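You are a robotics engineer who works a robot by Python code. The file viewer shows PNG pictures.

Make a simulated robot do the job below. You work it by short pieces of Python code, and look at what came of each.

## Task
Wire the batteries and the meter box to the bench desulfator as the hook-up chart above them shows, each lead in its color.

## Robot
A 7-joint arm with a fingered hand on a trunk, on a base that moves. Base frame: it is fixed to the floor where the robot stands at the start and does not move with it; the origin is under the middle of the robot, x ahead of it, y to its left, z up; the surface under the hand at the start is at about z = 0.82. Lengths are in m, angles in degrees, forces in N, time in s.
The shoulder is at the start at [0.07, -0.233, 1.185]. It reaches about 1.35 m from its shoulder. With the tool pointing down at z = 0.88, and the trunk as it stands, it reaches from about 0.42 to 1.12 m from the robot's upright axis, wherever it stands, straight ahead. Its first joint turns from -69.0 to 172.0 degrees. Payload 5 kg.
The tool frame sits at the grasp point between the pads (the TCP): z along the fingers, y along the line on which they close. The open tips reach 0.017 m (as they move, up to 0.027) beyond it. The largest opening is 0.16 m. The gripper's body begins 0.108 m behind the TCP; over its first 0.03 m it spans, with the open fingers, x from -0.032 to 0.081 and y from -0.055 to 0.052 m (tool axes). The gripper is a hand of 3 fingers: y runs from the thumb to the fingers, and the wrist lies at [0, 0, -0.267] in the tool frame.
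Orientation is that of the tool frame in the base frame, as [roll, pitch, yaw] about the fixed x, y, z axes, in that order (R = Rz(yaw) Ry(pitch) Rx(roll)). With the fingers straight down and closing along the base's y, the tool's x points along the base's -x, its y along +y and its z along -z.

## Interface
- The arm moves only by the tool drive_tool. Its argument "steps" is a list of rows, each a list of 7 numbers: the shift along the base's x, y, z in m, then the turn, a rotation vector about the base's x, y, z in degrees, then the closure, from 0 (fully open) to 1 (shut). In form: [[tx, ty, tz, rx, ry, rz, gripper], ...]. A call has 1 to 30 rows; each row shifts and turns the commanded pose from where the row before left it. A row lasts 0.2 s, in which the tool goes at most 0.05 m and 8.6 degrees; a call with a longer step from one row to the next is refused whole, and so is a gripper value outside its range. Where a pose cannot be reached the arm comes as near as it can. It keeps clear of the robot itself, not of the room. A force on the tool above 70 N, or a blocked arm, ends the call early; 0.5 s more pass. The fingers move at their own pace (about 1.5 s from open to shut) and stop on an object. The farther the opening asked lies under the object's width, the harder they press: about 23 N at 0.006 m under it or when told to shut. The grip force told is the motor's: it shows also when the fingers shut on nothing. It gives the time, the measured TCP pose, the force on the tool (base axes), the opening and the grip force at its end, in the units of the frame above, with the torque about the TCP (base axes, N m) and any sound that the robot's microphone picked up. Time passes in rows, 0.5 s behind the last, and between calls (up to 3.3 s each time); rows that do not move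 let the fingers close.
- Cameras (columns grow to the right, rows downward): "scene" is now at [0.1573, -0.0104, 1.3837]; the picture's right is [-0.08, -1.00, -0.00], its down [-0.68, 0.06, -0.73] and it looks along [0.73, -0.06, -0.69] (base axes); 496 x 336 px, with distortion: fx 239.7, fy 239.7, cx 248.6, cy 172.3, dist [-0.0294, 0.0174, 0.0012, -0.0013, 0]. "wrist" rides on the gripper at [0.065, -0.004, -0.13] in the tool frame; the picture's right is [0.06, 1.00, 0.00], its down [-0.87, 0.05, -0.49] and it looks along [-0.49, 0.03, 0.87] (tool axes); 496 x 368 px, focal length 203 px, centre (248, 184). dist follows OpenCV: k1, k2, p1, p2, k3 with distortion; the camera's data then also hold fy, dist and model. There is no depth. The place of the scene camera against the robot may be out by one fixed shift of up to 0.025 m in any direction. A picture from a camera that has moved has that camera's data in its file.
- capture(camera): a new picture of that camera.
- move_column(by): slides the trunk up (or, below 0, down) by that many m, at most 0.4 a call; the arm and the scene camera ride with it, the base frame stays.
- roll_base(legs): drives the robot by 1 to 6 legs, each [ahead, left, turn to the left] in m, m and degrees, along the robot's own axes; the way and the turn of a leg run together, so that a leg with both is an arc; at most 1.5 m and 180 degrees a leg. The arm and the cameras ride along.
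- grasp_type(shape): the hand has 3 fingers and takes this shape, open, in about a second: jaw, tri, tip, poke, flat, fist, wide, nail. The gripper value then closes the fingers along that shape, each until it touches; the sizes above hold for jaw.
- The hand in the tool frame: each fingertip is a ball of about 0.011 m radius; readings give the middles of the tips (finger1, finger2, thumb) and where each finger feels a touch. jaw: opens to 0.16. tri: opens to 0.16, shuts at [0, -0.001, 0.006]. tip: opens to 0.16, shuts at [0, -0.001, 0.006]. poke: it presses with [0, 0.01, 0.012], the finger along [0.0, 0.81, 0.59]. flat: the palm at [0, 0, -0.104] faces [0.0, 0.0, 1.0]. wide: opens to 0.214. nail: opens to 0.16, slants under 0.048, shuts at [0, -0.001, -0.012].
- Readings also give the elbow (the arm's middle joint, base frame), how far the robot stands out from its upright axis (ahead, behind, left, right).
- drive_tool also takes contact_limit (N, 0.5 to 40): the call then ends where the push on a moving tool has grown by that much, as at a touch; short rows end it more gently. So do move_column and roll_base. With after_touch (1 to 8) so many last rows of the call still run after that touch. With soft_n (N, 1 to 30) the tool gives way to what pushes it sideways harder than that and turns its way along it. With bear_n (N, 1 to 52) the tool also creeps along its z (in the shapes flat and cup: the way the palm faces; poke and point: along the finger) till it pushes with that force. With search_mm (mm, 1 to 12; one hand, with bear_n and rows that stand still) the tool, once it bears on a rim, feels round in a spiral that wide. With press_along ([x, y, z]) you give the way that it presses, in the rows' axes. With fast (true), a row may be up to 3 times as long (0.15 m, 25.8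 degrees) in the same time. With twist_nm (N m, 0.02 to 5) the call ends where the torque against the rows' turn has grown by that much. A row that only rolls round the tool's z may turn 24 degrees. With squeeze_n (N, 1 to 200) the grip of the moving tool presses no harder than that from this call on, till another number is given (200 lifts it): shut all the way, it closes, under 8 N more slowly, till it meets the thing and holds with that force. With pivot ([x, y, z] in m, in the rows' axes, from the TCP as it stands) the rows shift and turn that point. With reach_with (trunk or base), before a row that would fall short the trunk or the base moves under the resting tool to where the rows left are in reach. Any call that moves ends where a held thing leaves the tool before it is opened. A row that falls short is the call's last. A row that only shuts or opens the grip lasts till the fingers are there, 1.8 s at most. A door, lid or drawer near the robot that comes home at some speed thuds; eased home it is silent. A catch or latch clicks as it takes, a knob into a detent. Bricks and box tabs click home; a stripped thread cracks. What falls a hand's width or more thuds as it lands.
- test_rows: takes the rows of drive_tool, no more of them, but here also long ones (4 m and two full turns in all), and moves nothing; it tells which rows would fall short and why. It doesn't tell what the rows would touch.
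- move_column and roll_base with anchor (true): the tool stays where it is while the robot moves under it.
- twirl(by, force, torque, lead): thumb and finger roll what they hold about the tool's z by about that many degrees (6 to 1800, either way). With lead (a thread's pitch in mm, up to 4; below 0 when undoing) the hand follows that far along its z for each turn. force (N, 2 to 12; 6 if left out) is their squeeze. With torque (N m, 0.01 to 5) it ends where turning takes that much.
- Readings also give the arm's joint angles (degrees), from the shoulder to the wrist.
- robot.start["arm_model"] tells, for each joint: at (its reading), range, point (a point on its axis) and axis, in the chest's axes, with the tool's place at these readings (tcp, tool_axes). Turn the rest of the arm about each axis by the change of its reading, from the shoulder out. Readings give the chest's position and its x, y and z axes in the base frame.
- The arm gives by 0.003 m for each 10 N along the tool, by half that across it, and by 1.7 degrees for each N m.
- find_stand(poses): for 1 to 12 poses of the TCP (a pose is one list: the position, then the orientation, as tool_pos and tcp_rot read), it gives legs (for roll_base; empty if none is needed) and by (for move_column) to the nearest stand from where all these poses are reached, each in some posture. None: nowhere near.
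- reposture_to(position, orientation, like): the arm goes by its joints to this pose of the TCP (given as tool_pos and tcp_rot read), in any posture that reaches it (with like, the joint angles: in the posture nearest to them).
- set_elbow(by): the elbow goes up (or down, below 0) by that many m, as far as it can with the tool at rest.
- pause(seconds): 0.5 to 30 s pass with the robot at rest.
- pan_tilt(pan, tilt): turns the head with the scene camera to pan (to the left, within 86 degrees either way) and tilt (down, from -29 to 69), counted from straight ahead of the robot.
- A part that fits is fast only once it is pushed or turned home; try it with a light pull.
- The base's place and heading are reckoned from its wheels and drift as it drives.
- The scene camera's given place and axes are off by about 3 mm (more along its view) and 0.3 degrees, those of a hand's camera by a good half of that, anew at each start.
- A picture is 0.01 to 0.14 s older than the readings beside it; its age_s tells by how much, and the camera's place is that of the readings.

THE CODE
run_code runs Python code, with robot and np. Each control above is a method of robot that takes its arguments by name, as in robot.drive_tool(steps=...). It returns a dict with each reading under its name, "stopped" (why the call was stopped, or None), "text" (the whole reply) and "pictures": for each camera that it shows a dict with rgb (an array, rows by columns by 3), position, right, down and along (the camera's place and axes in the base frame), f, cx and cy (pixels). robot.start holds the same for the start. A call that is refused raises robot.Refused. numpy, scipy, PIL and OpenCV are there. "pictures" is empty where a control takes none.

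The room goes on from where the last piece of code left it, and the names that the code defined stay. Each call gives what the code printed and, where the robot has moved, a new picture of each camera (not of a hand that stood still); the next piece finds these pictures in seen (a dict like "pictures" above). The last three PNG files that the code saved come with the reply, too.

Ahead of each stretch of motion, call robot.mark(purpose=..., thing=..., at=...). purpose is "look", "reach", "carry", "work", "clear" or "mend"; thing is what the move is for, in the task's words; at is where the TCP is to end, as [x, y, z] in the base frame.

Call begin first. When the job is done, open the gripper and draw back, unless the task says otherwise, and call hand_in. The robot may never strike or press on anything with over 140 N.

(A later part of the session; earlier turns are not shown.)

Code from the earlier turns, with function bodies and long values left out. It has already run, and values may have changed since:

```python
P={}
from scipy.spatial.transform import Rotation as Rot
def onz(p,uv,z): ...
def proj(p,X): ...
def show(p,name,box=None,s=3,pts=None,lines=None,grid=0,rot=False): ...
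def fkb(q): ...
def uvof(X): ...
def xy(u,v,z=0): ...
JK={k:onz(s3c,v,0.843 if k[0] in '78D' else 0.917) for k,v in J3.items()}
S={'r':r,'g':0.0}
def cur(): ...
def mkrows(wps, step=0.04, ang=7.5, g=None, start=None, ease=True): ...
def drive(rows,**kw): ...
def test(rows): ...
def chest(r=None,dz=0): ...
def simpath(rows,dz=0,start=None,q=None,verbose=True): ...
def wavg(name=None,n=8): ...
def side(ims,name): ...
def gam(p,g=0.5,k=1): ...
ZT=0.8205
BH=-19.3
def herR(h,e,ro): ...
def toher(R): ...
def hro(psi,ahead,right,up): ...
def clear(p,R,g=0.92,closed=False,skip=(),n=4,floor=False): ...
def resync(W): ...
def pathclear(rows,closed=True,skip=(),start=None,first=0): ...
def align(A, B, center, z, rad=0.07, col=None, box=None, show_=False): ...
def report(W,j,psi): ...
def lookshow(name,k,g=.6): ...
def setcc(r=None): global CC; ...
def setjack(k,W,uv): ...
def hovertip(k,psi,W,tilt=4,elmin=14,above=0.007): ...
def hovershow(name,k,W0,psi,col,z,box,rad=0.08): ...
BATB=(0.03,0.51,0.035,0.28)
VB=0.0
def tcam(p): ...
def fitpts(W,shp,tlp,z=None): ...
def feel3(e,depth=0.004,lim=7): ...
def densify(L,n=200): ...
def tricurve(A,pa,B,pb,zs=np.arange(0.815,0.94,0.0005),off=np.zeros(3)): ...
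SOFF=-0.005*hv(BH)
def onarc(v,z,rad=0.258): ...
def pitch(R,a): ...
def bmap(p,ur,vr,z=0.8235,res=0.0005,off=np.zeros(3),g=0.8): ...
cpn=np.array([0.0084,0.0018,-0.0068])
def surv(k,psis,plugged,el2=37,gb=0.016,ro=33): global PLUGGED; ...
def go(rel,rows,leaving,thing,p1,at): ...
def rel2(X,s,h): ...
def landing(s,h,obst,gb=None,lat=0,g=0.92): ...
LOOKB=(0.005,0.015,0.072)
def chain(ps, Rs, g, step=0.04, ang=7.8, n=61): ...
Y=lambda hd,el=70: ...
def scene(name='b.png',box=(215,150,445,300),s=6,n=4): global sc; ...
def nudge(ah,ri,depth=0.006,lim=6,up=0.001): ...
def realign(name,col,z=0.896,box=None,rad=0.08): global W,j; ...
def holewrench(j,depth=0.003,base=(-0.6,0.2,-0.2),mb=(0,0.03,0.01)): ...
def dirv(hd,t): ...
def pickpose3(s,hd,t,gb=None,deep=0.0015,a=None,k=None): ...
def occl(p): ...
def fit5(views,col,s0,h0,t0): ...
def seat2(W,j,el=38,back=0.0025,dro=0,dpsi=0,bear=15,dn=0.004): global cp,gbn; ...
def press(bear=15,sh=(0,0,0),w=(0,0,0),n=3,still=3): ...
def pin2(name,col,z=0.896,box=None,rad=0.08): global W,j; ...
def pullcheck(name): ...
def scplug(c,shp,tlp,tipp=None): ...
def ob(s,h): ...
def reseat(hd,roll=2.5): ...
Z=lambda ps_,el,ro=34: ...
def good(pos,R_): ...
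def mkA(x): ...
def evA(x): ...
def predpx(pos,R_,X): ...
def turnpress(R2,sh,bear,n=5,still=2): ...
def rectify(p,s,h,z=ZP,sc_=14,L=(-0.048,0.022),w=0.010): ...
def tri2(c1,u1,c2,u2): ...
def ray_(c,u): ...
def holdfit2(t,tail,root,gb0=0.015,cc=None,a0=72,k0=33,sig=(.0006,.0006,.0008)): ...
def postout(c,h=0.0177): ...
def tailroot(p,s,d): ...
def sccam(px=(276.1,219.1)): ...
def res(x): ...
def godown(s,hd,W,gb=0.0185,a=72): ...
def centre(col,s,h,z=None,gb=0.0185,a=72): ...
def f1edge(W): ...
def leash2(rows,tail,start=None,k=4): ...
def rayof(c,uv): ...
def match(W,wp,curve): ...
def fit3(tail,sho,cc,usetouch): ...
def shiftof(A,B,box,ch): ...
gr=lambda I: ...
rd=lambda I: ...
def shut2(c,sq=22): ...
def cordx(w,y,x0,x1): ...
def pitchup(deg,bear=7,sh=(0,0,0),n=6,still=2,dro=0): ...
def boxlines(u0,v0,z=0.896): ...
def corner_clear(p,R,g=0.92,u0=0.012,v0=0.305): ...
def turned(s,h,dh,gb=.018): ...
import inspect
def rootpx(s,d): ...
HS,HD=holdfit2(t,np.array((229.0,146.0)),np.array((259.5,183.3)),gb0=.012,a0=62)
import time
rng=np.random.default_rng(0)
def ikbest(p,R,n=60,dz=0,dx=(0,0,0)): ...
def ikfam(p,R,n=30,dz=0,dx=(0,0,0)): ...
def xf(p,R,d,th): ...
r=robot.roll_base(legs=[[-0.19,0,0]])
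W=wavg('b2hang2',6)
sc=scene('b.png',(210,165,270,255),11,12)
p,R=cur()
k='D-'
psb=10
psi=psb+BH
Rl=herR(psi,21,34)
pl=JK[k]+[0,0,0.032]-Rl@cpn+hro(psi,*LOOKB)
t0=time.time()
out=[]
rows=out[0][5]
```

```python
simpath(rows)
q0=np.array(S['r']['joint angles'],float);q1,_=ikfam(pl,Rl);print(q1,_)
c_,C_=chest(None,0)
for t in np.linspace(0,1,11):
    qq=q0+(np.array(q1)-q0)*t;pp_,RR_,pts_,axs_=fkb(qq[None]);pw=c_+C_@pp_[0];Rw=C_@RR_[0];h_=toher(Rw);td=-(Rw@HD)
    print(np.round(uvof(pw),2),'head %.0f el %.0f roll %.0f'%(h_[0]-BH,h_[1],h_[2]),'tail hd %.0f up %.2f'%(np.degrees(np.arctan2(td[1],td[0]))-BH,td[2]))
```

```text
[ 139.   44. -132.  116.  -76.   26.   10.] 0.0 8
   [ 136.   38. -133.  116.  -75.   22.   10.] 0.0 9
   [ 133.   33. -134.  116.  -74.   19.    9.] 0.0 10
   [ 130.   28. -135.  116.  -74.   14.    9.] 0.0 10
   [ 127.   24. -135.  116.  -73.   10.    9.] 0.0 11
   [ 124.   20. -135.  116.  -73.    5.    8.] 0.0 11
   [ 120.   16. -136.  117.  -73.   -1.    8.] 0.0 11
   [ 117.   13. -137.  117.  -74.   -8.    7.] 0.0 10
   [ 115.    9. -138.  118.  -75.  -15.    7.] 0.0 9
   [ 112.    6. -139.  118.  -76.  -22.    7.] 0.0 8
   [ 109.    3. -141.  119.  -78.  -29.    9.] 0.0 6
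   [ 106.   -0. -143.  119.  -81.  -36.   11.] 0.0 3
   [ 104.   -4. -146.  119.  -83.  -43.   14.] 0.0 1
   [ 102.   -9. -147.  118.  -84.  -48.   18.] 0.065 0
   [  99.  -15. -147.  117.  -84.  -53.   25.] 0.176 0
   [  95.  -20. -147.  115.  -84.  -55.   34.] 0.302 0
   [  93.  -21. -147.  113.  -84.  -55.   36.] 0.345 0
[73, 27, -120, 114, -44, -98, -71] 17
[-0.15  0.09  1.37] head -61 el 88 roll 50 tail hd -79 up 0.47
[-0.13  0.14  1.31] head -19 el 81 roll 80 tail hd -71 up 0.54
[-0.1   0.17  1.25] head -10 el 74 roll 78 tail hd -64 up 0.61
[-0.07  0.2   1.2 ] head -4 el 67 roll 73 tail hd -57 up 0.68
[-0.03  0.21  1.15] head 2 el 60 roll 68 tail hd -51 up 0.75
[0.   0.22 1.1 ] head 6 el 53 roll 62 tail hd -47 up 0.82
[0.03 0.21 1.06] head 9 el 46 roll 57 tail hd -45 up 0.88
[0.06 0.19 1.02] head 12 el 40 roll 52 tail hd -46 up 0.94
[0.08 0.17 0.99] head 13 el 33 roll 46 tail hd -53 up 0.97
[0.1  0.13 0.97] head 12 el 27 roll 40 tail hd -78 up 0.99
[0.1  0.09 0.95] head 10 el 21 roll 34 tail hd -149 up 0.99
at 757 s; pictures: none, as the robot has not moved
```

```python
def jpath(q0,q1,n=11):
    c_,C_=chest(None,0);o=[]
    for t in np.linspace(0,1,n):
        qq=np.array(q0,float)+(np.array(q1,float)-q0)*t;pp_,RR_,pts_,axs_=fkb(qq[None]);o.append((c_+C_@pp_[0],C_@RR_[0]))
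    return o
J_=jpath(q0,q1)
for vv in((0.10,0.10,0.10),(0.11,0.13,0.13),(0.12,0.16,0.16)):
    ps2=[p,xy(-0.115,vv[0],1.28),xy(-0.04,vv[1],1.16),xy(0.05,vv[2],1.04),pl+[0,0,0.045],pl]
    Rs2=[R,J_[2][1],J_[4][1],J_[7][1],Z(11,25,37),Rl]
    rows2=chain(ps2,Rs2,1.0);q2,w=simpath(rows2,verbose=False);print(len(rows2),np.round(q2),w);test(rows2)
```

```text
17 [  93.  -21. -147.  113.  -84.  -55.   36.] (np.float64(0.34518225485032644), np.float64(0.0))
17 would fall short: row 15, 16, 17 (row 15: joint 3, 5 at its end (1 is at the shoulder); short by 0.023 m and 7.0 degrees; another posture of the arm reaches the last pose; with reach_with the robot looks for a place from which the rows are in reach)
fingertips at the last pose, as now bent (base frame): [[0.768, 0.342, 0.953], [0.761, 0.368, 0.936], [0.77, 0.368, 0.953]]
17 [  93.  -21. -147.  113.  -84.  -55.   36.] (np.float64(0.34518225259194846), np.float64(0.0))
17 would fall short: row 15, 16, 17 (row 15: joint 3, 5 at its end (1 is at the shoulder); short by 0.021 m and 5.0 degrees; another posture of the arm reaches the last pose; with reach_with the robot looks for a place from which the rows are in reach)
fingertips at the last pose, as now bent (base frame): [[0.768, 0.342, 0.953], [0.761, 0.368, 0.936], [0.77, 0.368, 0.953]]
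17 [  93.  -21. -147.  113.  -84.  -55.   36.] (np.float64(0.34518223649118596), np.float64(0.0))
17 would fall short: row 15, 16, 17 (row 15: joint 3, 5 at its end (1 is at the shoulder); short by 0.021 m and 4.0 degrees; another posture of the arm reaches the last pose; with reach_with the robot looks for a place from which the rows are in reach)
fingertips at the last pose, as now bent (base frame): [[0.768, 0.342, 0.953], [0.761, 0.368, 0.936], [0.77, 0.368, 0.954]]
at 757 s; pictures: scene, wrist
```

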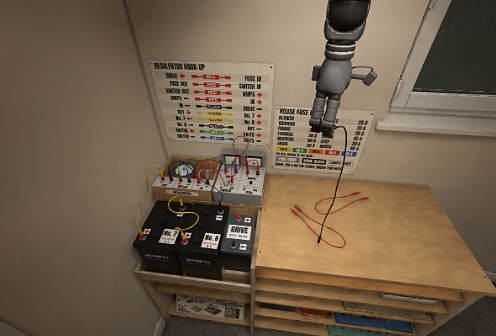

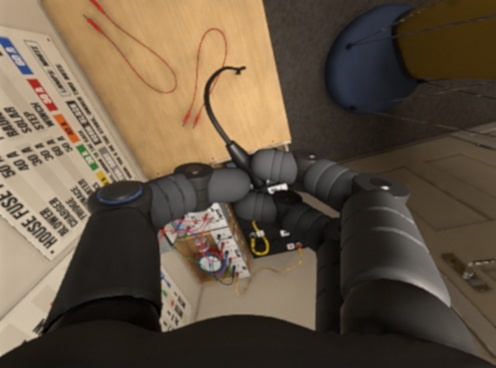

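```python
ps2=[p,xy(-0.125,0.09,1.30),xy(-0.06,0.09,1.19)];Rs2=[R,Z(-55,84,42),Z(-38,72,45)]
rows=chain(ps2,Rs2,1.0);q2,w=simpath(rows,verbose=False);print(len(rows),np.round(q2),w);test(rows)
for pw,Rw in jpath(q2,q1):
    h_=toher(Rw);td=-(Rw@HD);print(np.round(uvof(pw),2),'head %.0f el %.0f roll %.0f'%(h_[0]-BH,h_[1],h_[2]),'tail hd %.0f up %.2f'%(np.degrees(np.arctan2(td[1],td[0]))-BH,td[2]),clear(pw,Rw,closed=True,n=1))
W=wavg('x',3);print(np.round(uvof(onz(W,(238,73),ZT+0.04)),3))
```

```text
7 [ 124.   31. -131.  122.  -71.    2.    5.] (np.float64(4.107815745322309e-16), np.float64(8.39966119102516))
7 every row is in reach
fingertips at the last pose, as now bent (base frame): [[0.709, 0.198, 1.202], [0.724, 0.226, 1.202], [0.732, 0.209, 1.206]]
[-0.06  0.09  1.19] head -38 el 72 roll 45 tail hd -54 up 0.70 [('boxes', (0.3559, 'thm'))]
[-0.03  0.11  1.15] head -19 el 69 roll 55 tail hd -48 up 0.71 [('boxes', (0.311, 'thm'))]
[0.   0.12 1.11] head -5 el 66 roll 60 tail hd -43 up 0.74 [('boxes', (0.2731, 'thn'))]
[0.03 0.13 1.08] head 5 el 61 roll 62 tail hd -40 up 0.77 [('D-', (0.2358, 'f2m'))]
[0.06 0.14 1.05] head 11 el 55 roll 61 tail hd -37 up 0.81 [('D-', (0.1991, 'f2m'))]
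[0.08 0.14 1.03] head 15 el 49 roll 59 tail hd -37 up 0.86 [('D-', (0.1673, 'f2m'))]
[0.1  0.14 1.  ] head 17 el 44 roll 55 tail hd -39 up 0.91 [('D-', (0.1403, 'f2m'))]
[0.11 0.13 0.98] head 17 el 38 roll 51 tail hd -44 up 0.94 [('D-', (0.1174, 'f2m'))]
[0.12 0.12 0.97] head 16 el 32 roll 46 tail hd -54 up 0.97 [('D-', (0.0981, 'f2m'))]
[0.11 0.11 0.96] head 14 el 26 roll 40 tail hd -81 up 0.99 [('D-', (0.0825, 'f2m'))]
[0.1  0.09 0.95] head 10 el 21 roll 34 tail hd -149 up 0.99 [('D-', (0.0719, 'f2m'))]
[-0.23   0.106  0.86 ]
at 757 s; pictures: scene, wrist
```

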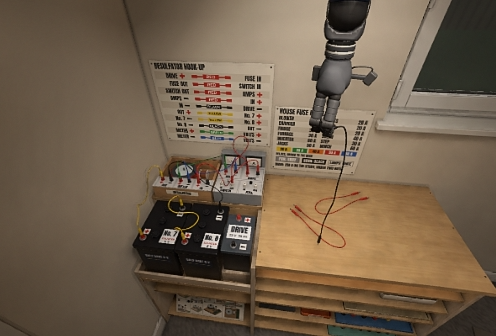

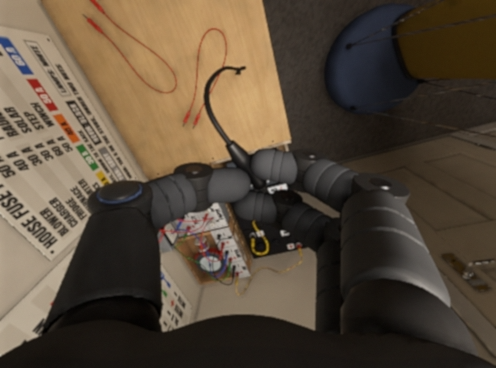

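```python
robot.mark(purpose="carry", thing="black lead to DRIVE minus", at=list(map(float,pl)))
r=drive(rows)
def repost(p_,R_,like):
    r=robot.reposture_to(position=list(map(float,p_)),orientation=list(map(float,Rot.from_matrix(R_).as_euler('xyz',degrees=True))),like=list(map(float,like)));S['r']=r
    print(r['tool_pos'],r['tcp_rot'],r['joint angles'],r['ft_force'],r['gripper_force'],r['stopped']);return r
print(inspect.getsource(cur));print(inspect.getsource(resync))
r=repost(pl,Rl,q1)
W=lookshow('b2look',k)
sc=scene('b.png',(215,190,365,290),7,8)
```

```text
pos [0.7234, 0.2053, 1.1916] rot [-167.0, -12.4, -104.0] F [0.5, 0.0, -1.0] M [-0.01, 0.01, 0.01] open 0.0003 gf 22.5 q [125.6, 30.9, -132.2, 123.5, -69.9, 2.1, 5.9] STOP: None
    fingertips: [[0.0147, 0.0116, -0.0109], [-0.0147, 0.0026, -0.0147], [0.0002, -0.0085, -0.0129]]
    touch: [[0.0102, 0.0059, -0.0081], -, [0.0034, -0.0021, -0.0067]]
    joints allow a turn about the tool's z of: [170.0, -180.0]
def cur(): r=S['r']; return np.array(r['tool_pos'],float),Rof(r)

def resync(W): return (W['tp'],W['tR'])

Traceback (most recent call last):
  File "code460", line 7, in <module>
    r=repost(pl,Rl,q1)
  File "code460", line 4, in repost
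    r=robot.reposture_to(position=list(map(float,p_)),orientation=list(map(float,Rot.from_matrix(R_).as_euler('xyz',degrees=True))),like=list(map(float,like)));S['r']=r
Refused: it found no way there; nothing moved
at 760 s; pictures: scene, wrist
```

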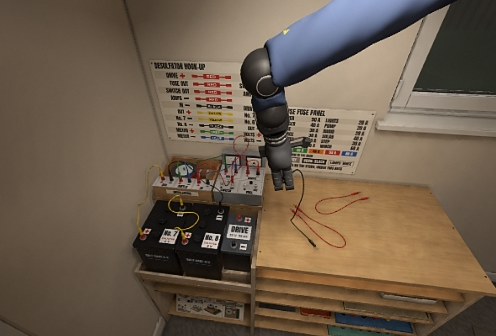

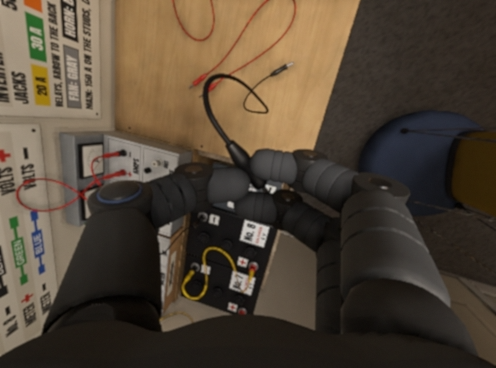

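```python
q0=np.array(S['r']['joint angles'],float);J_=jpath(q0,q1);done=None
for i in(8,7,6,5,4):
    try:
        r=repost(J_[i][0],J_[i][1],q0+(np.array(q1)-q0)*i/10);done=i;break
    except robot.Refused as ex:print(i,ex)
print(done)
```

```text
[0.817, 0.3662, 0.9719] [-131.1, -36.1, -66.2] [82.3, 28.4, -120.4, 116.4, -51.6, -78.6, -55.0] [0.1, -0.4, 0.5] 21.9 None
8
at 764 s; pictures: scene, wrist
```

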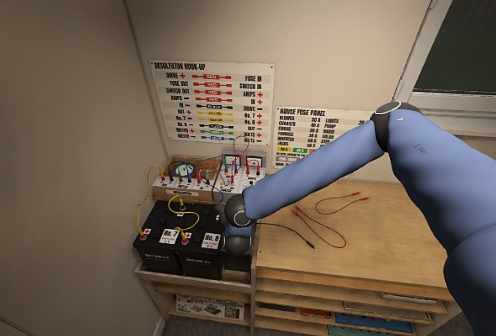

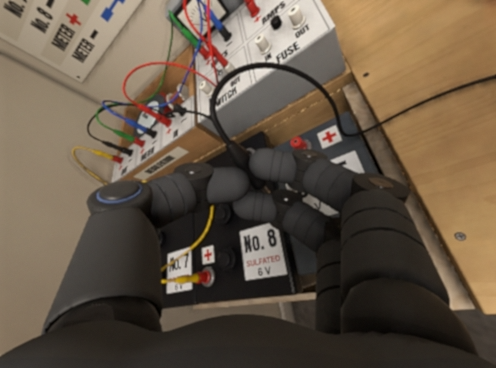

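```python
for psb_ in(10,5,0,16):
    psi_=psb_+BH;Rl_=herR(psi_,21,34);pl_=JK[k]+[0,0,0.032]-Rl_@cpn+hro(psi_,*LOOKB)
    Re=herR(psi_,20,34);pe=JK[k]+[0,0,0.025]-Re@cpn;Rh=herR(psi_,34,34);phh=JK[k]+[0,0,0.014]-Rh@cpn
    rows=mkrows([(pl_,Rl_,1.0),(pe,Re,1.0),(phh,Rh,1.0)],step=0.02);print(psb_,simpath(rows,verbose=False));test(rows)
```

```text
10 (array([  70.0687,   25.3154, -119.1016,  107.7167,  -45.3215,  -83.9707,  -69.961 ]), (np.float64(7.775065153549854e-13), np.float64(16.49907023440933)))
10 every row is in reach
fingertips at the last pose, as now bent (base frame): [[0.769, 0.359, 0.862], [0.758, 0.385, 0.848], [0.771, 0.384, 0.863]]
5 (array([  61.1758,   28.637 , -107.2673,  106.886 ,  -40.3393,  -88.8934,  -82.4017]), (np.float64(3.645504800444626e-13), np.float64(12.874323677193871)))
10 every row is in reach
fingertips at the last pose, as now bent (base frame): [[0.768, 0.359, 0.863], [0.76, 0.386, 0.848], [0.772, 0.385, 0.863]]
0 (array([ 54.9059,  29.2986, -99.4917, 105.8875, -34.5368, -93.1412, -91.4388]), (np.float64(1.3230908727299047e-13), np.float64(9.148659812840464)))
10 every row is in reach
fingertips at the last pose, as now bent (base frame): [[0.767, 0.36, 0.863], [0.761, 0.387, 0.848], [0.773, 0.385, 0.863]]
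16 (array([  82.3861,   16.0255, -138.1742,  108.9917,  -43.1524,  -77.6367,  -55.9217]), (np.float64(9.10985692140934e-13), np.float64(7.877487206046652)))
10 every row is in reach
fingertips at the last pose, as now bent (base frame): [[0.77, 0.358, 0.862], [0.757, 0.383, 0.848], [0.769, 0.384, 0.863]]
at 764 s; pictures: scene, wrist
```

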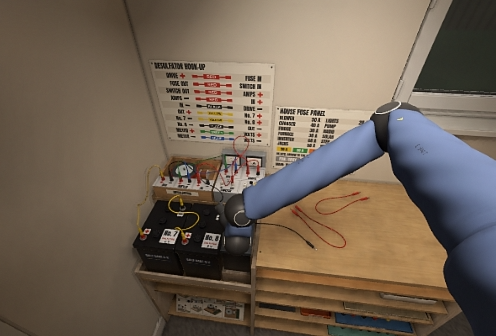

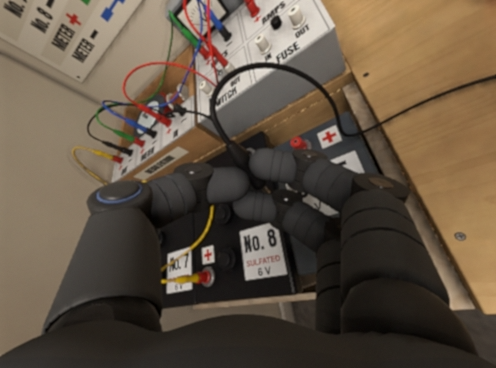

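```python
rows=mkrows([(pl,Rl,1.0)],step=0.025);r=drive(rows)
W=lookshow('b2look',k,g=.45);print(LOOKB,VB,cpn,BATB)
```

```text
pos [0.7821, 0.3614, 0.9411] rot [-124.1, -50.4, -71.3] F [0.6, -0.9, 0.1] M [0.02, 0.01, -0.03] open 0.0003 gf 22.2 q [69.1, 28.1, -114.4, 113.7, -55.8, -99.8, -64.1] STOP: None
    fingertips: [[0.0147, 0.0116, -0.0109], [-0.0148, 0.0019, -0.0151], [0.0002, -0.0085, -0.0129]]
    touch: [[0.0107, 0.0062, -0.0089], -, [0.0035, -0.0018, -0.0059]]
    joints allow a turn about the tool's z of: [280.0, -120.0]
jack predicted [283.4743 235.5553]
(0.005, 0.015, 0.072) 0.0 [ 0.0084  0.0018 -0.0068] (0.03, 0.51, 0.035, 0.28)
at 766 s; pictures: scene, wrist, a.png
```

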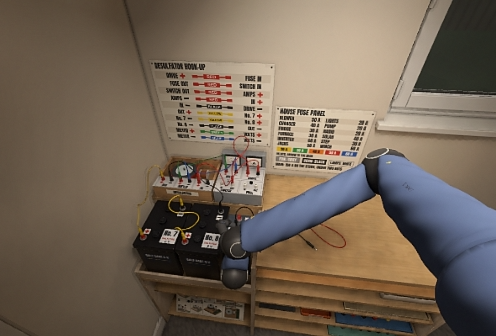

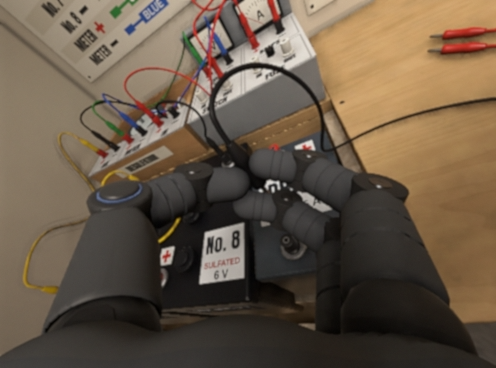

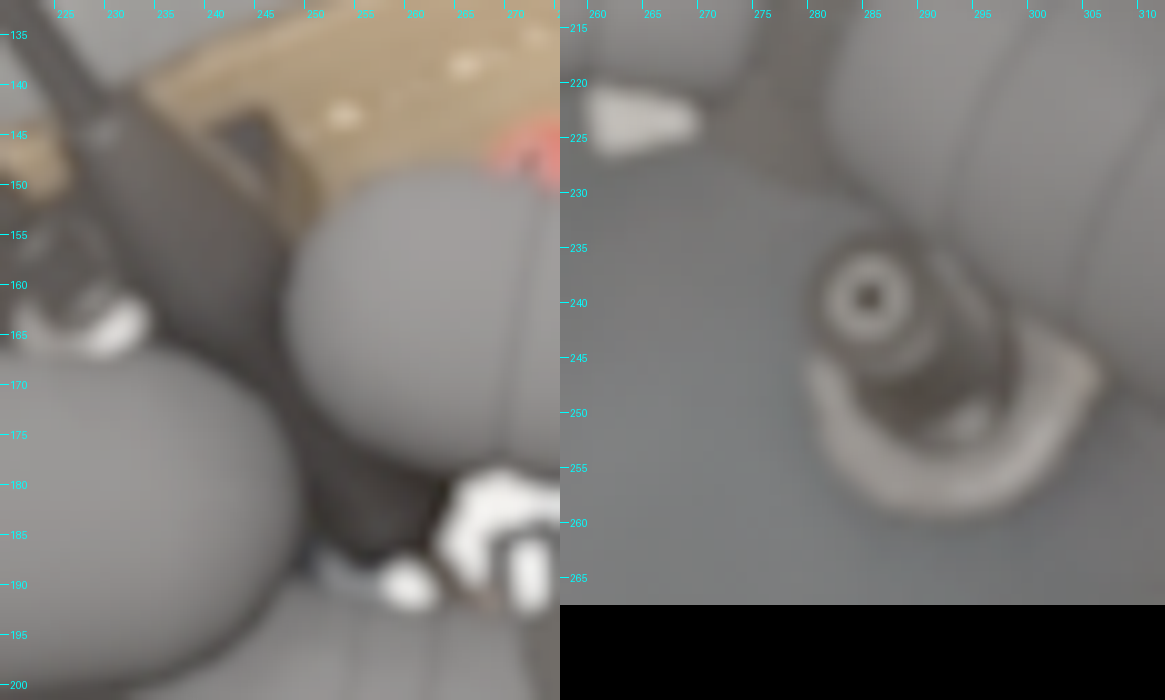

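```python
setcc();HS,HD=holdfit2(tcam(W),np.array((228.8,143.0)),np.array((261.6,186.8)),gb0=.016)
setjack(k,W,(285.7,239.6));W0=W
rows,ph,Ri=hovertip(k,psi,W,tilt=3,elmin=18,above=0.01);print(simpath(rows,verbose=False));test(rows)
r=drive(rows)
W,j,e=hovershow('b2h',k,W0,psi,'black',0.8205,BATB,0.06)
```

```text
hold [ 0.0081  0.0022 -0.0065 75.5959 33.947   0.0149] res [ 1.   1.2  0.6 -0.3 -0.2  0.2 -0.3  0.3] tip [-0.0167  0.0189  0.0012]
D- moved mm [-5.1 -0.1  0. ]
el 18 [('cap', (0.1093, 'thm')), ('D+', (0.1236, 'f1n')), ('8+plug', (0.1412, 'thp')), ('8+', (0.1502, 'thp'))]
(array([  70.385 ,   20.3684, -126.1959,  106.119 ,  -46.8842, -100.8832,  -60.9767]), (np.float64(1.2210189509131446e-15), np.float64(13.661706897943148)))
5 every row is in reach
fingertips at the last pose, as now bent (base frame): [[0.765, 0.358, 0.89], [0.76, 0.385, 0.872], [0.767, 0.384, 0.889]]
pos [0.7783, 0.3751, 0.8806] rot [-120.3, -52.5, -74.5] F [-0.1, -0.3, 0.4] M [0.02, 0.0, 0.01] open 0.0003 gf 22.4 q [67.6, 21.7, -121.5, 105.9, -55.6, -102.8, -56.9] STOP: None
    fingertips: [[0.0147, 0.0116, -0.0109], [-0.0148, 0.0019, -0.0151], [0.0002, -0.0085, -0.0129]]
    touch: [[0.0107, 0.0061, -0.0097], -, [0.0046, -0.0015, -0.0054]]
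    joints allow a turn about the tool's z of: [260.0, -130.0]
align mm [-1.67  1.55  0.01] ncc 0.92 n 3754
tip->jack ahead -3.0 right -0.8 down 10.7 mm pin lean ahead -3.4 right 0.5 deg
at 768 s; pictures: scene, wrist, a.png
```

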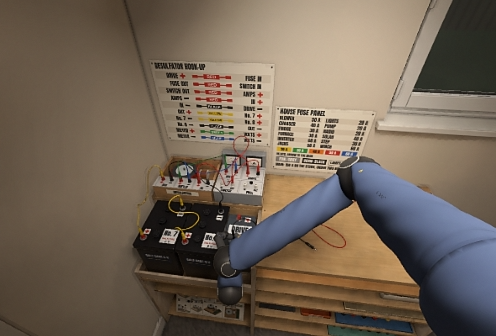

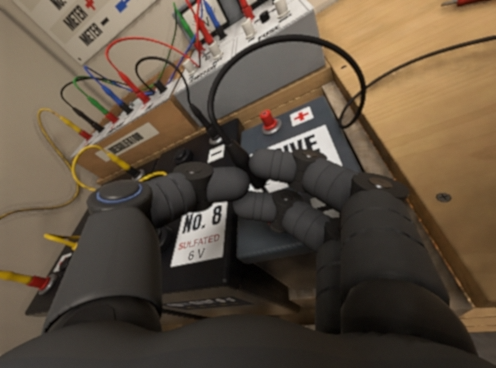

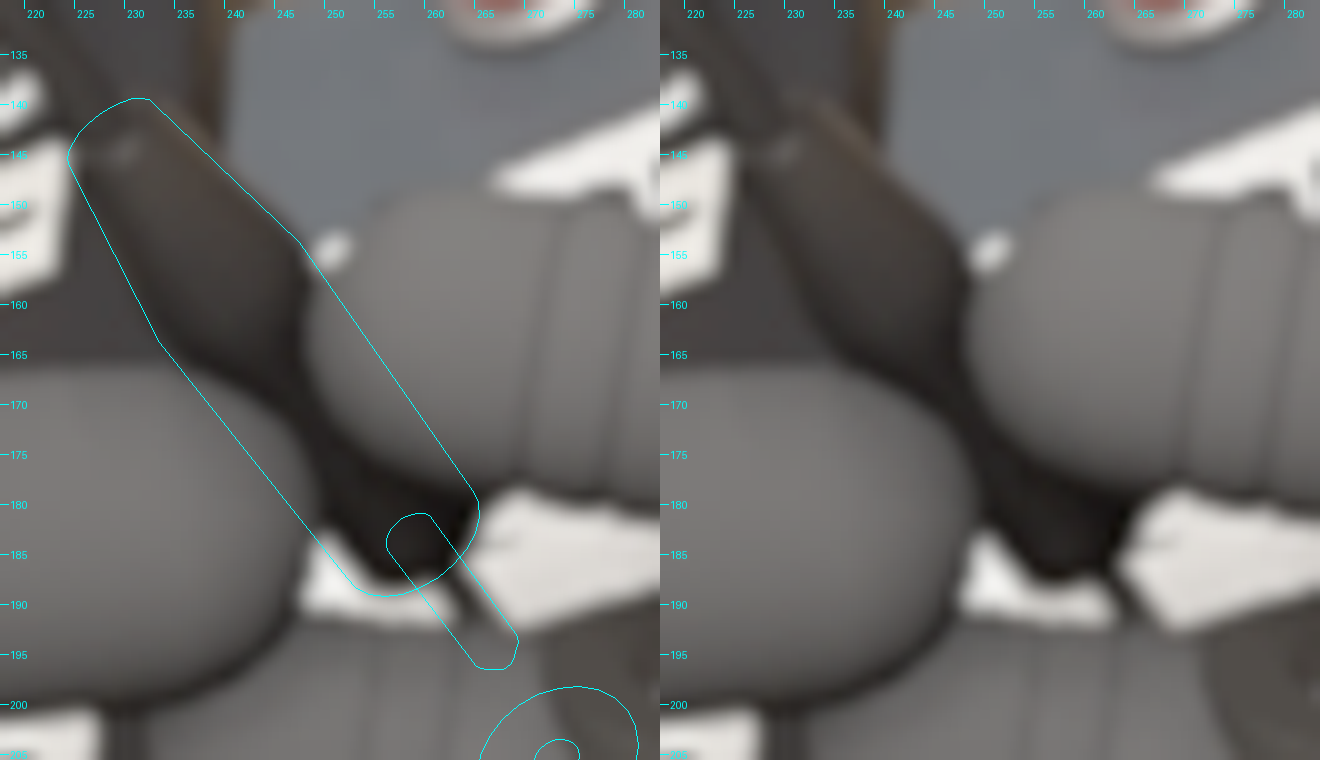

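```python
DRB=(0.035,0.15,0.04,0.25)
for z in(0.812,0.816,0.8205,0.825,0.829):
    dx=align(W0,W,JK[k]+hro(BH,0.04,0,0),z,0.09,'black',DRB);print(z,np.round(dx*1e3,2))
# washer at the foot of the post in the look picture
for z in(0.8205,0.824):
    X=onz(W0,(293,246.3),z);print(z,np.round((X-JK[k])*1e3,1))
```

```text
align mm [1.08 4.66 0.  ] ncc 0.83 n 2094
0.812 [1.08 4.66 0.  ]
align mm [-0.81  2.26  0.01] ncc 0.87 n 2072
0.816 [-0.81  2.26  0.01]
align mm [-1.13  2.26  0.  ] ncc 0.90 n 2082
0.8205 [-1.13  2.26  0.  ]
align mm [-1.7   2.75 -0.02] ncc 0.91 n 2135
0.825 [-1.7   2.75 -0.02]
align mm [-1.84  2.71 -1.54] ncc 0.91 n 2204
0.829 [-1.84  2.71 -1.54]
0.8205 [  1.4   0.2 -26.2]
0.824 [ -0.2  -0.3 -22.7]
at 768 s; pictures: none, as the robot has not moved
```

```python
side([show(gam(W0,.7),None,(262,128,322,168),11,grid=5),show(gam(W,.7),None,(255,98,315,138),11,grid=5)],'a.png')
print(np.round(proj(W0,JK['D+']),1),np.round(proj(W,JK['D+']),1))
print({kk:np.round(v,4) for kk,v in JK.items() if kk[0] in '78D'})
```

```text
[273.5 146.6] [265.9 111.1]
{'7-': array([1.0227, 0.5728, 0.8455]), '8-': array([0.9618, 0.398 , 0.8467]), 'D+': array([0.9006, 0.3223, 0.8467]), 'D-': array([0.7698, 0.3698, 0.8467]), '8+': array([0.8303, 0.5642, 0.8473]), '7+': array([0.8891, 0.7381, 0.846 ])}
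at 768 s; pictures: a.png
```

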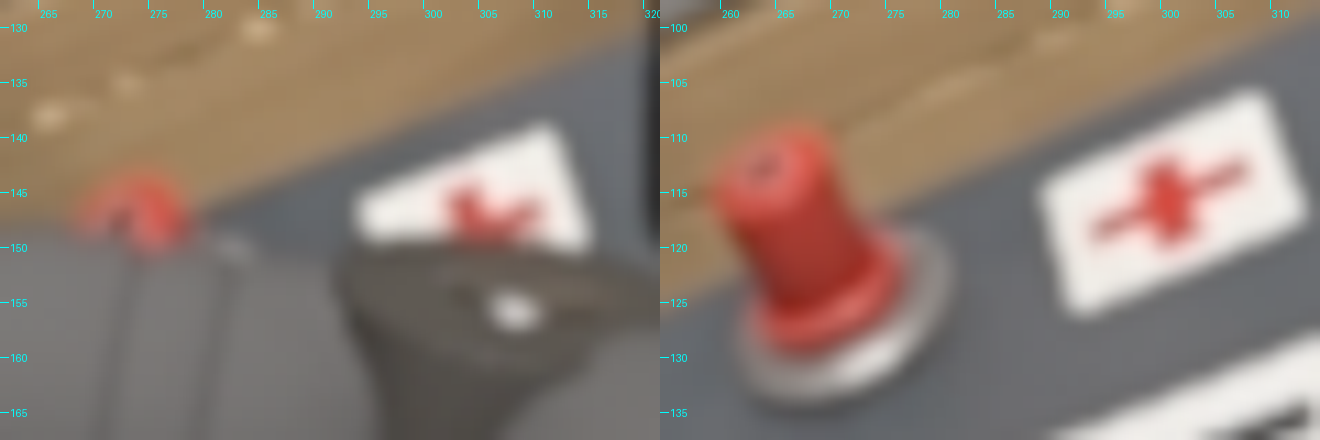

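```python
for nm,a_,b_ in(('D+',(272.7,147.6),(264.2,112.8)),('lab1',(311.8,138.3),(309.3,105.2)),('lab2',(293.3,145.8),(288.6,114.2))):
    X,e_=tri2(W0,a_,W,b_);print(nm,np.round(X,4),round(e_,1))
    for z in(0.8467,0.8205):print('   ',z,np.round((onz(W,b_,z)-onz(W0,a_,z))*1e3,1))
print(W0['tp'],W['tp'])
```

```text
D+ [0.9016 0.3244 0.8453] 0.8
    0.8467 [-0.3  1.2  0. ]
    0.8205 [16.7 -3.3  0. ]
lab1 [0.9014 0.2677 0.8166] 1.0
    0.8467 [-13.3   8.3   0. ]
    0.8205 [-0.9  2.1  0. ]
lab2 [0.9075 0.2957 0.8194] 0.6
    0.8467 [-13.    6.1   0. ]
    0.8205 [-0.  1.  0.]
[0.7823 0.3599 0.942 ] [0.7783 0.3755 0.881 ]
at 768 s; pictures: none, as the robot has not moved
```

```python
j=JK[k]+np.array([-0.001,0.0016,0]);e=report(W,j,psi)
robot.mark(purpose="work", thing="black plug into DRIVE minus", at=list(map(float,cur()[0]+[0,0,-0.027])))
r=feel3(e+hro(psi,-0.0008,-0.0005,0),0.005,5)
realign('b2f1','black',z=0.8205,box=BATB,rad=0.06);holewrench(j)
```

```text
tip->jack ahead -2.3 right -1.0 down 10.7 mm pin lean ahead -3.4 right 0.5 deg
pos [0.7726, 0.3786, 0.8664] rot [-120.5, -52.5, -74.4] F [-1.8, -0.2, 1.1] M [0.0, -0.02, 0.03] open 0.0003 gf 22.0 q [66.9, 20.5, -122.7, 104.4, -55.4, -102.8, -55.7] STOP: None
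    fingertips: [[0.0147, 0.0116, -0.0109], [-0.0148, 0.0019, -0.0151], [0.0002, -0.0085, -0.0129]]
    touch: [[0.0111, 0.0068, -0.0091], -, [0.0037, -0.0025, -0.0059]]
    joints allow a turn about the tool's z of: [260.0, -130.0]
align mm [-2.16  0.55  0.  ] ncc 0.86 n 2629
tip->jack ahead 1.8 right 1.6 down -4.5 mm pin lean ahead -3.4 right 0.5 deg
(np.float64(1.7), 'f2d')
F [-1.2 -0.4  1.3] M at hole [ 0.02  -0.084  0.028]
at 770 s; pictures: scene, wrist, a.png
```

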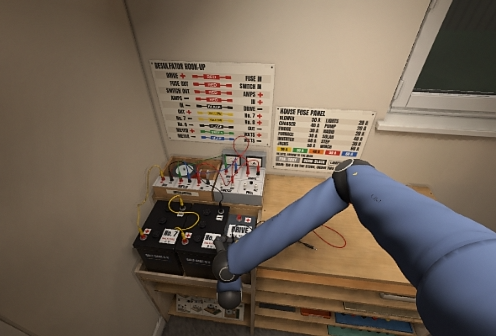

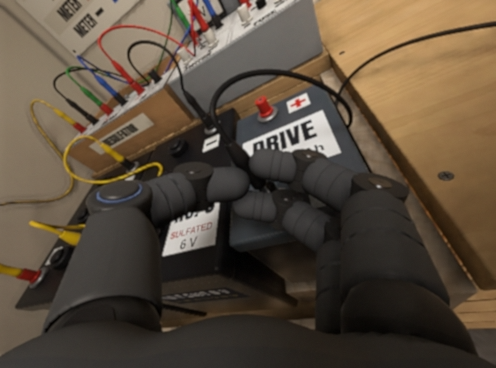

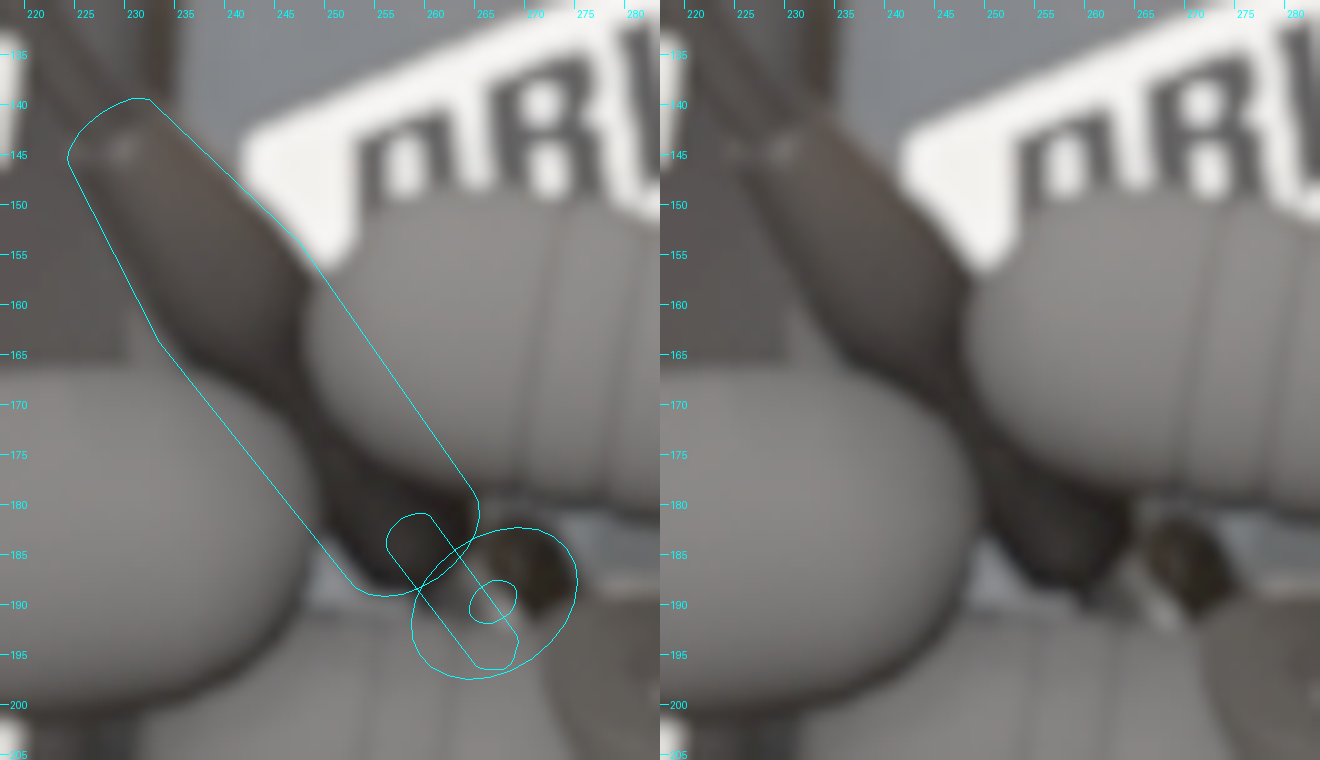

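```python
print(seat2(W,j+hro(psi,0,-0.001,0),el=34,back=0.0012,dn=0.004))
pin2('b2s1','black',z=0.8205,box=BATB,rad=0.06)
```

```text
pinch->jack ahead -0.1 right 0.9, to go 11.4
pos [0.7718, 0.3771, 0.8609] rot [-140.5, -43.5, -59.4] F [0.4, -0.2, 0.8] M [0.01, -0.02, 0.01] open 0.0003 gf 21.5 q [67.6, 25.3, -114.2, 108.4, -59.5, -85.8, -60.2] STOP: None
    fingertips: [[0.0147, 0.0116, -0.0109], [-0.0148, 0.0019, -0.0151], [0.0002, -0.0085, -0.0129]]
    touch: [[0.0109, 0.0067, -0.0081], -, [0.0045, -0.0016, -0.0061]]
    joints allow a turn about the tool's z of: [360.0, -160.0]
F [ 1.  -0.4  1. ] M at hole [ 0.023 -0.037 -0.007]
pos [0.7714, 0.3786, 0.8514] rot [-140.3, -43.7, -59.5] F [-0.3, -0.3, 14.8] M [-0.08, 0.06, -0.02] open 0.0003 gf 21.9 q [68.9, 23.9, -117.2, 107.4, -58.1, -85.1, -58.8] STOP: None
    mean force: [-0.37, 0.27, 7.15]
    fingertips: [[0.0152, 0.0108, -0.0108], [-0.0148, 0.0019, -0.0151], [0.0004, -0.0084, -0.0143]]
    touch: [[0.012, 0.0053, -0.0096], -, [0.0035, -0.0021, -0.0086]]
    joints allow a turn about the tool's z of: [360.0, -160.0]
False
align mm [ 0.23 -1.09 -0.  ] ncc 0.95 n 1403
pinch rel jack mm: ahead -1.9 right -2.2 up 13.2 (np.float64(5.2), 'f2d')
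F [ 0.3 -0.5 15. ] M at hole [ 0.072  0.012 -0.034]
at 774 s; pictures: scene, wrist, a.png
```

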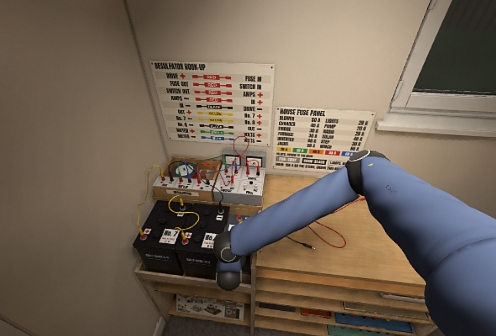

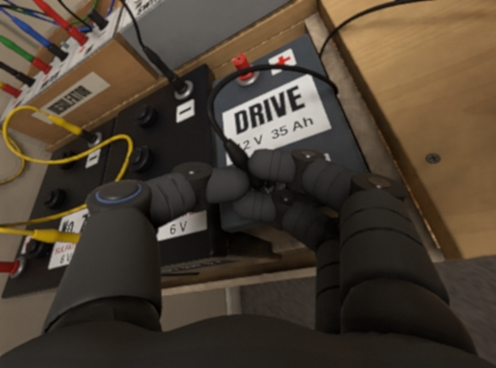

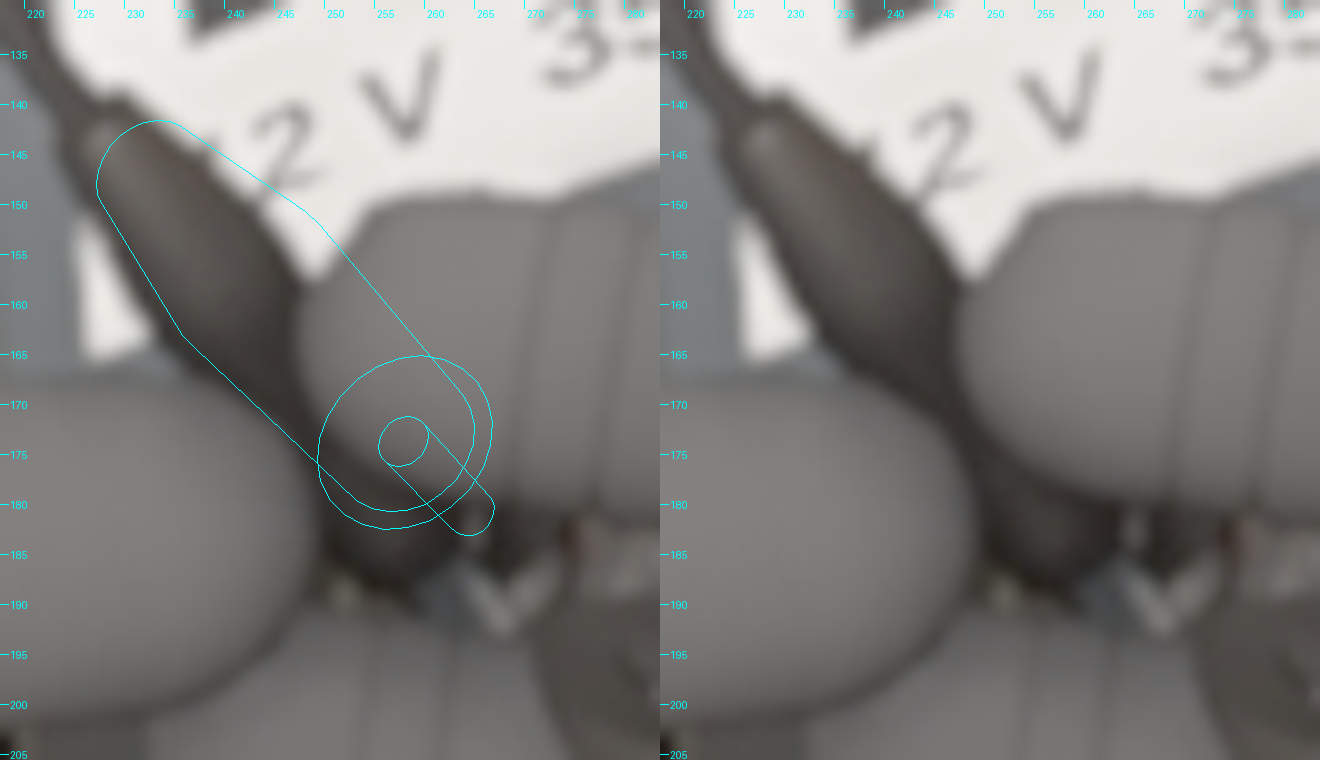

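```python
def stretch(Wp,box,lo=0,hi=90,g=.7):
    q=dict(Wp);a=np.clip((Wp['rgb'].astype(float)-lo)/(hi-lo),0,1)**g;q['rgb']=(a*255).astype('u1');return q
W=wavg('b2s1b',30)
side([show(stretch(P[n],None),None,(245,170,285,205),16,grid=5) for n in['b2f1','b2s1b']],'a.png')
side([show(gam(P[n],.6),None,(200,60,340,200),5,grid=20) for n in['b2f1','b2s1b']],'b.png')
```

```text
at 774 s; pictures: a.png, b.png
```

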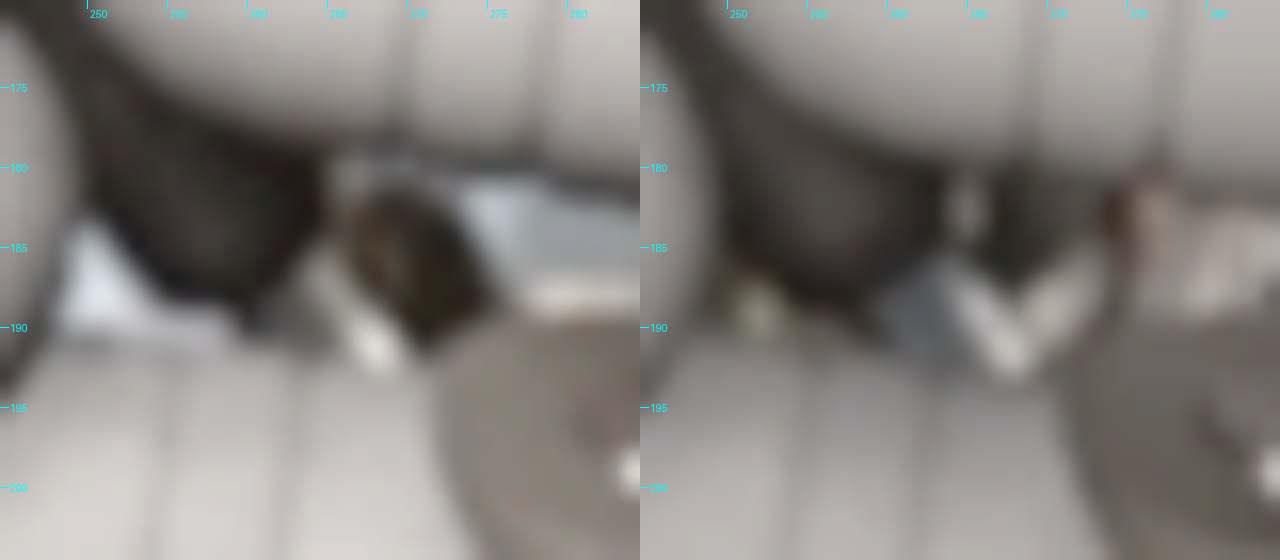

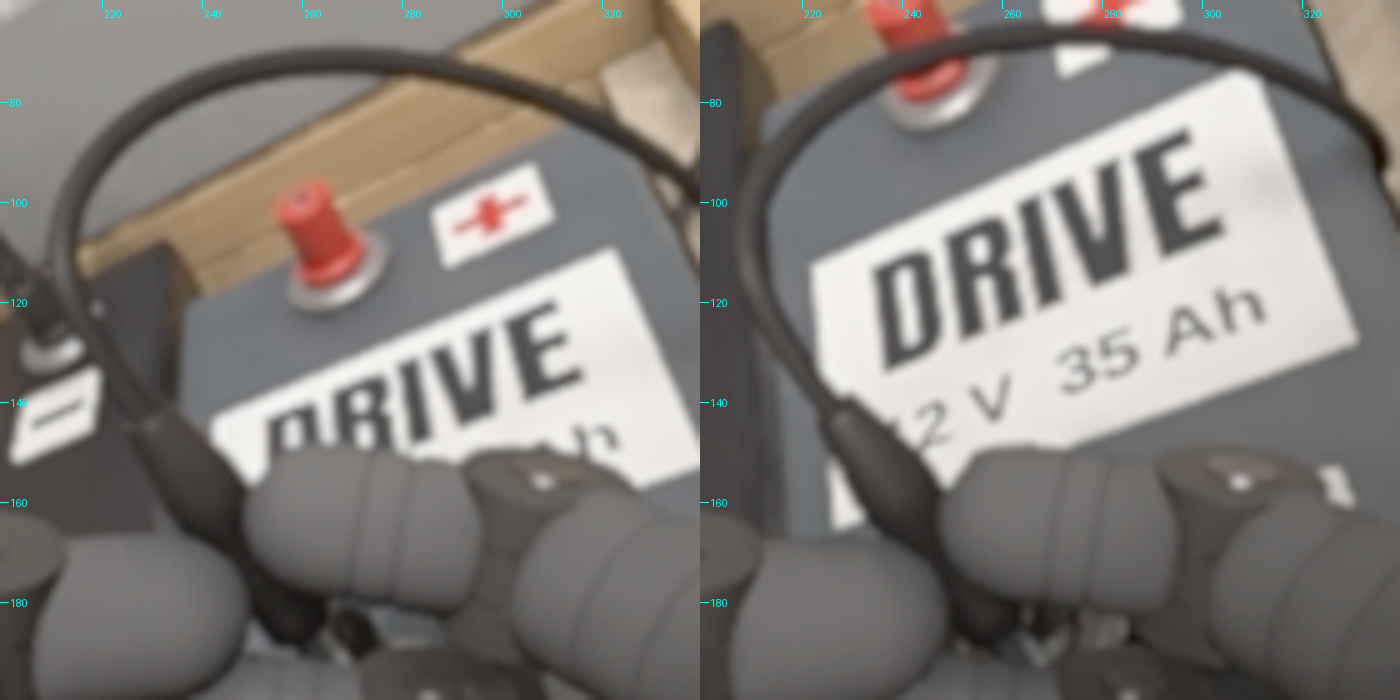

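```python
def circ(c,r,n=40):return np.array([c+r*np.array([np.cos(a),np.sin(a),0]) for a in np.linspace(0,2*np.pi,n)])
def postm(j):return [circ(j,0.002),circ(j,0.006),circ(j-[0,0,0.02],0.007),circ(j-[0,0,0.021],0.009),circ(j-[0,0,0.025],0.013)]
j0=JK[k]
side([show(stretch(W0,None,hi=110),None,(272,225,312,265),16,grid=5,lines=postm(j0)),show(stretch(P['b2f1'],None),None,(248,165,296,205),16,grid=5,lines=postm(j0+[-0.00216,0.00055,0]))],'a.png')
side([show(stretch(W,None),None,(244,160,292,200),16,grid=5,lines=postm(j0+[0.00023,-0.0011,0])),show(stretch(W,None),None,(244,160,292,200),16,grid=5)],'b.png')
```

```text
at 774 s; pictures: a.png, b.png
```

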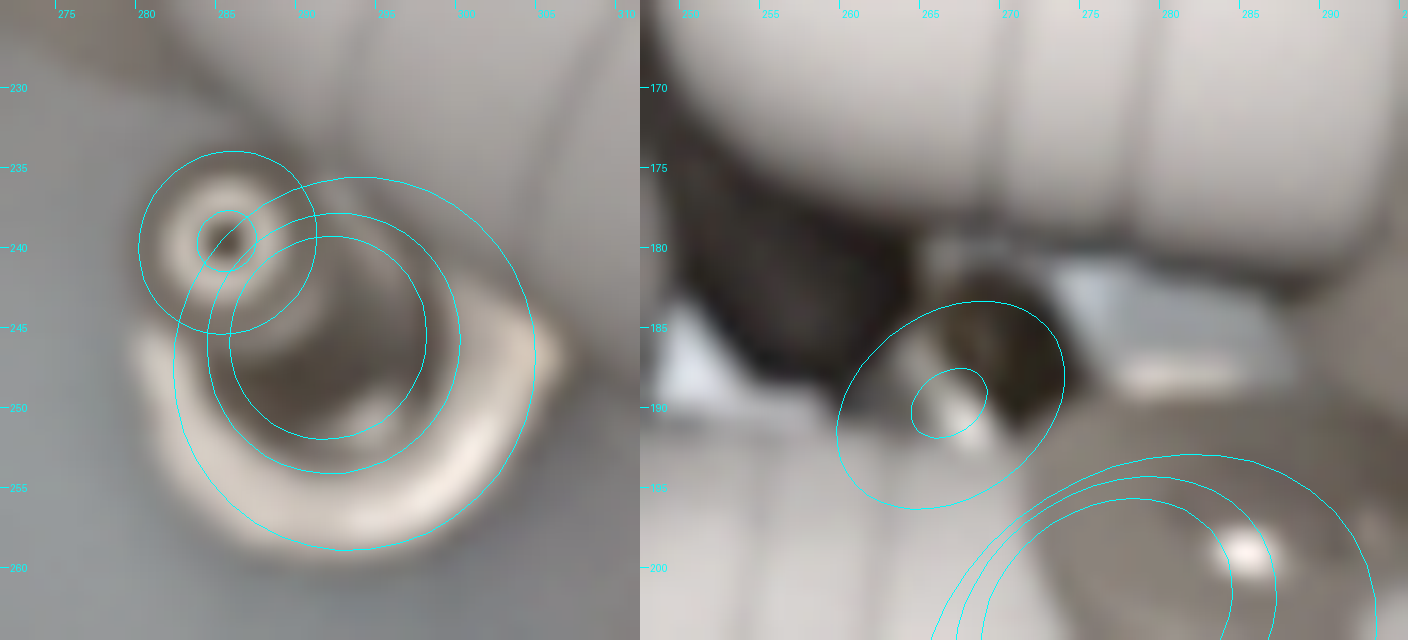

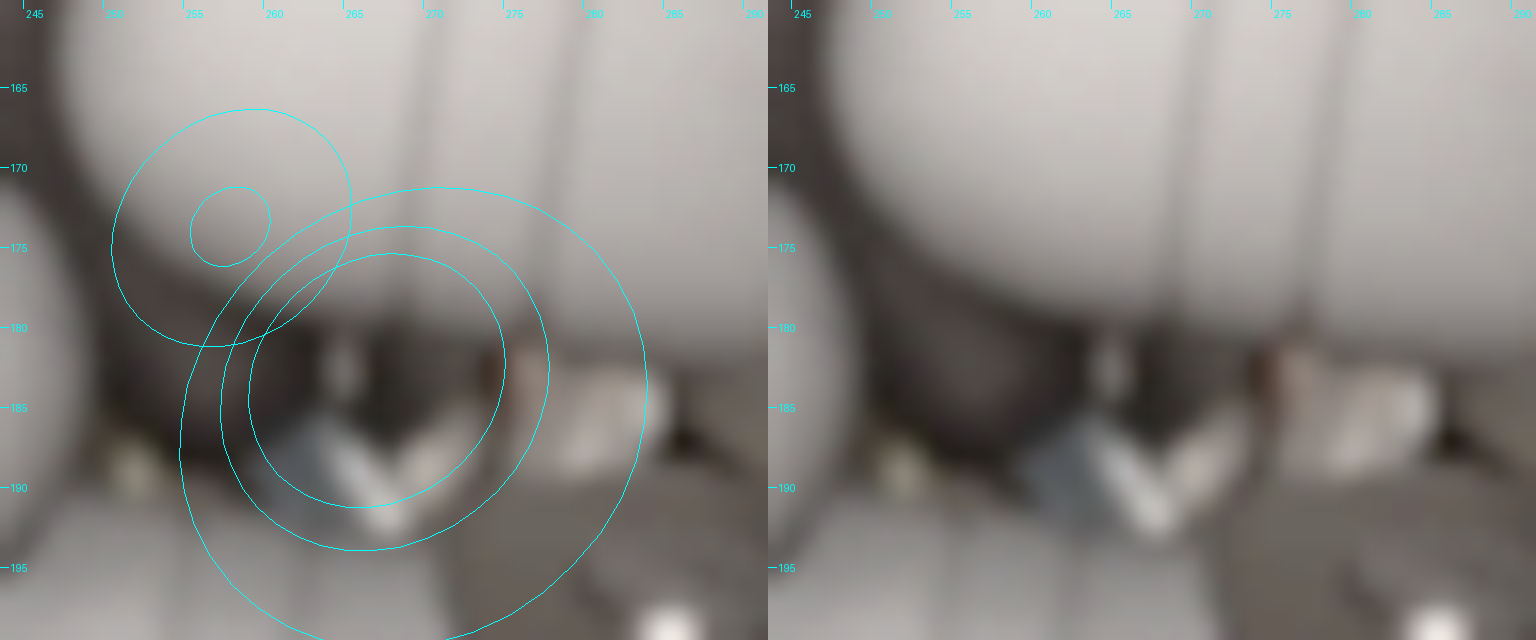

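```python
Wref=W;jref=JK[k]+np.array([0.00023,-0.0011,0])
cen=jref+hro(BH,0.06,0.01,0)
for n in('b2h','b2f1'):
    for z in(0.818,0.8205):
        dx=align(Wref,P[n],cen,z,0.06,'black',DRB);report(P[n],jref+dx*[1,1,0],psi)
dx=align(Wref,W0,cen,0.8205,0.08,'black',DRB)
# label corners
side([show(gam(P[n],.8),None,(215,60,345,180),5,grid=10) for n in['b2h','b2f1']],'a.png')
```

```text
Traceback (most recent call last):
  File "code472", line 5, in <module>
    dx=align(Wref,P[n],cen,z,0.06,'black',DRB);report(P[n],jref+dx*[1,1,0],psi)
  File "code471", line 2, in circ
    def circ(c,r,n=40):return np.array([c+r*np.array([np.cos(a),np.sin(a),0]) for a in np.linspace(0,2*np.pi,n)])
                                                                                       ~~~~~~~~~~~^^^^^^^^^^^^^
TypeError: 'float' object cannot be interpreted as an integer
at 774 s; pictures: none, as the robot has not moved
```

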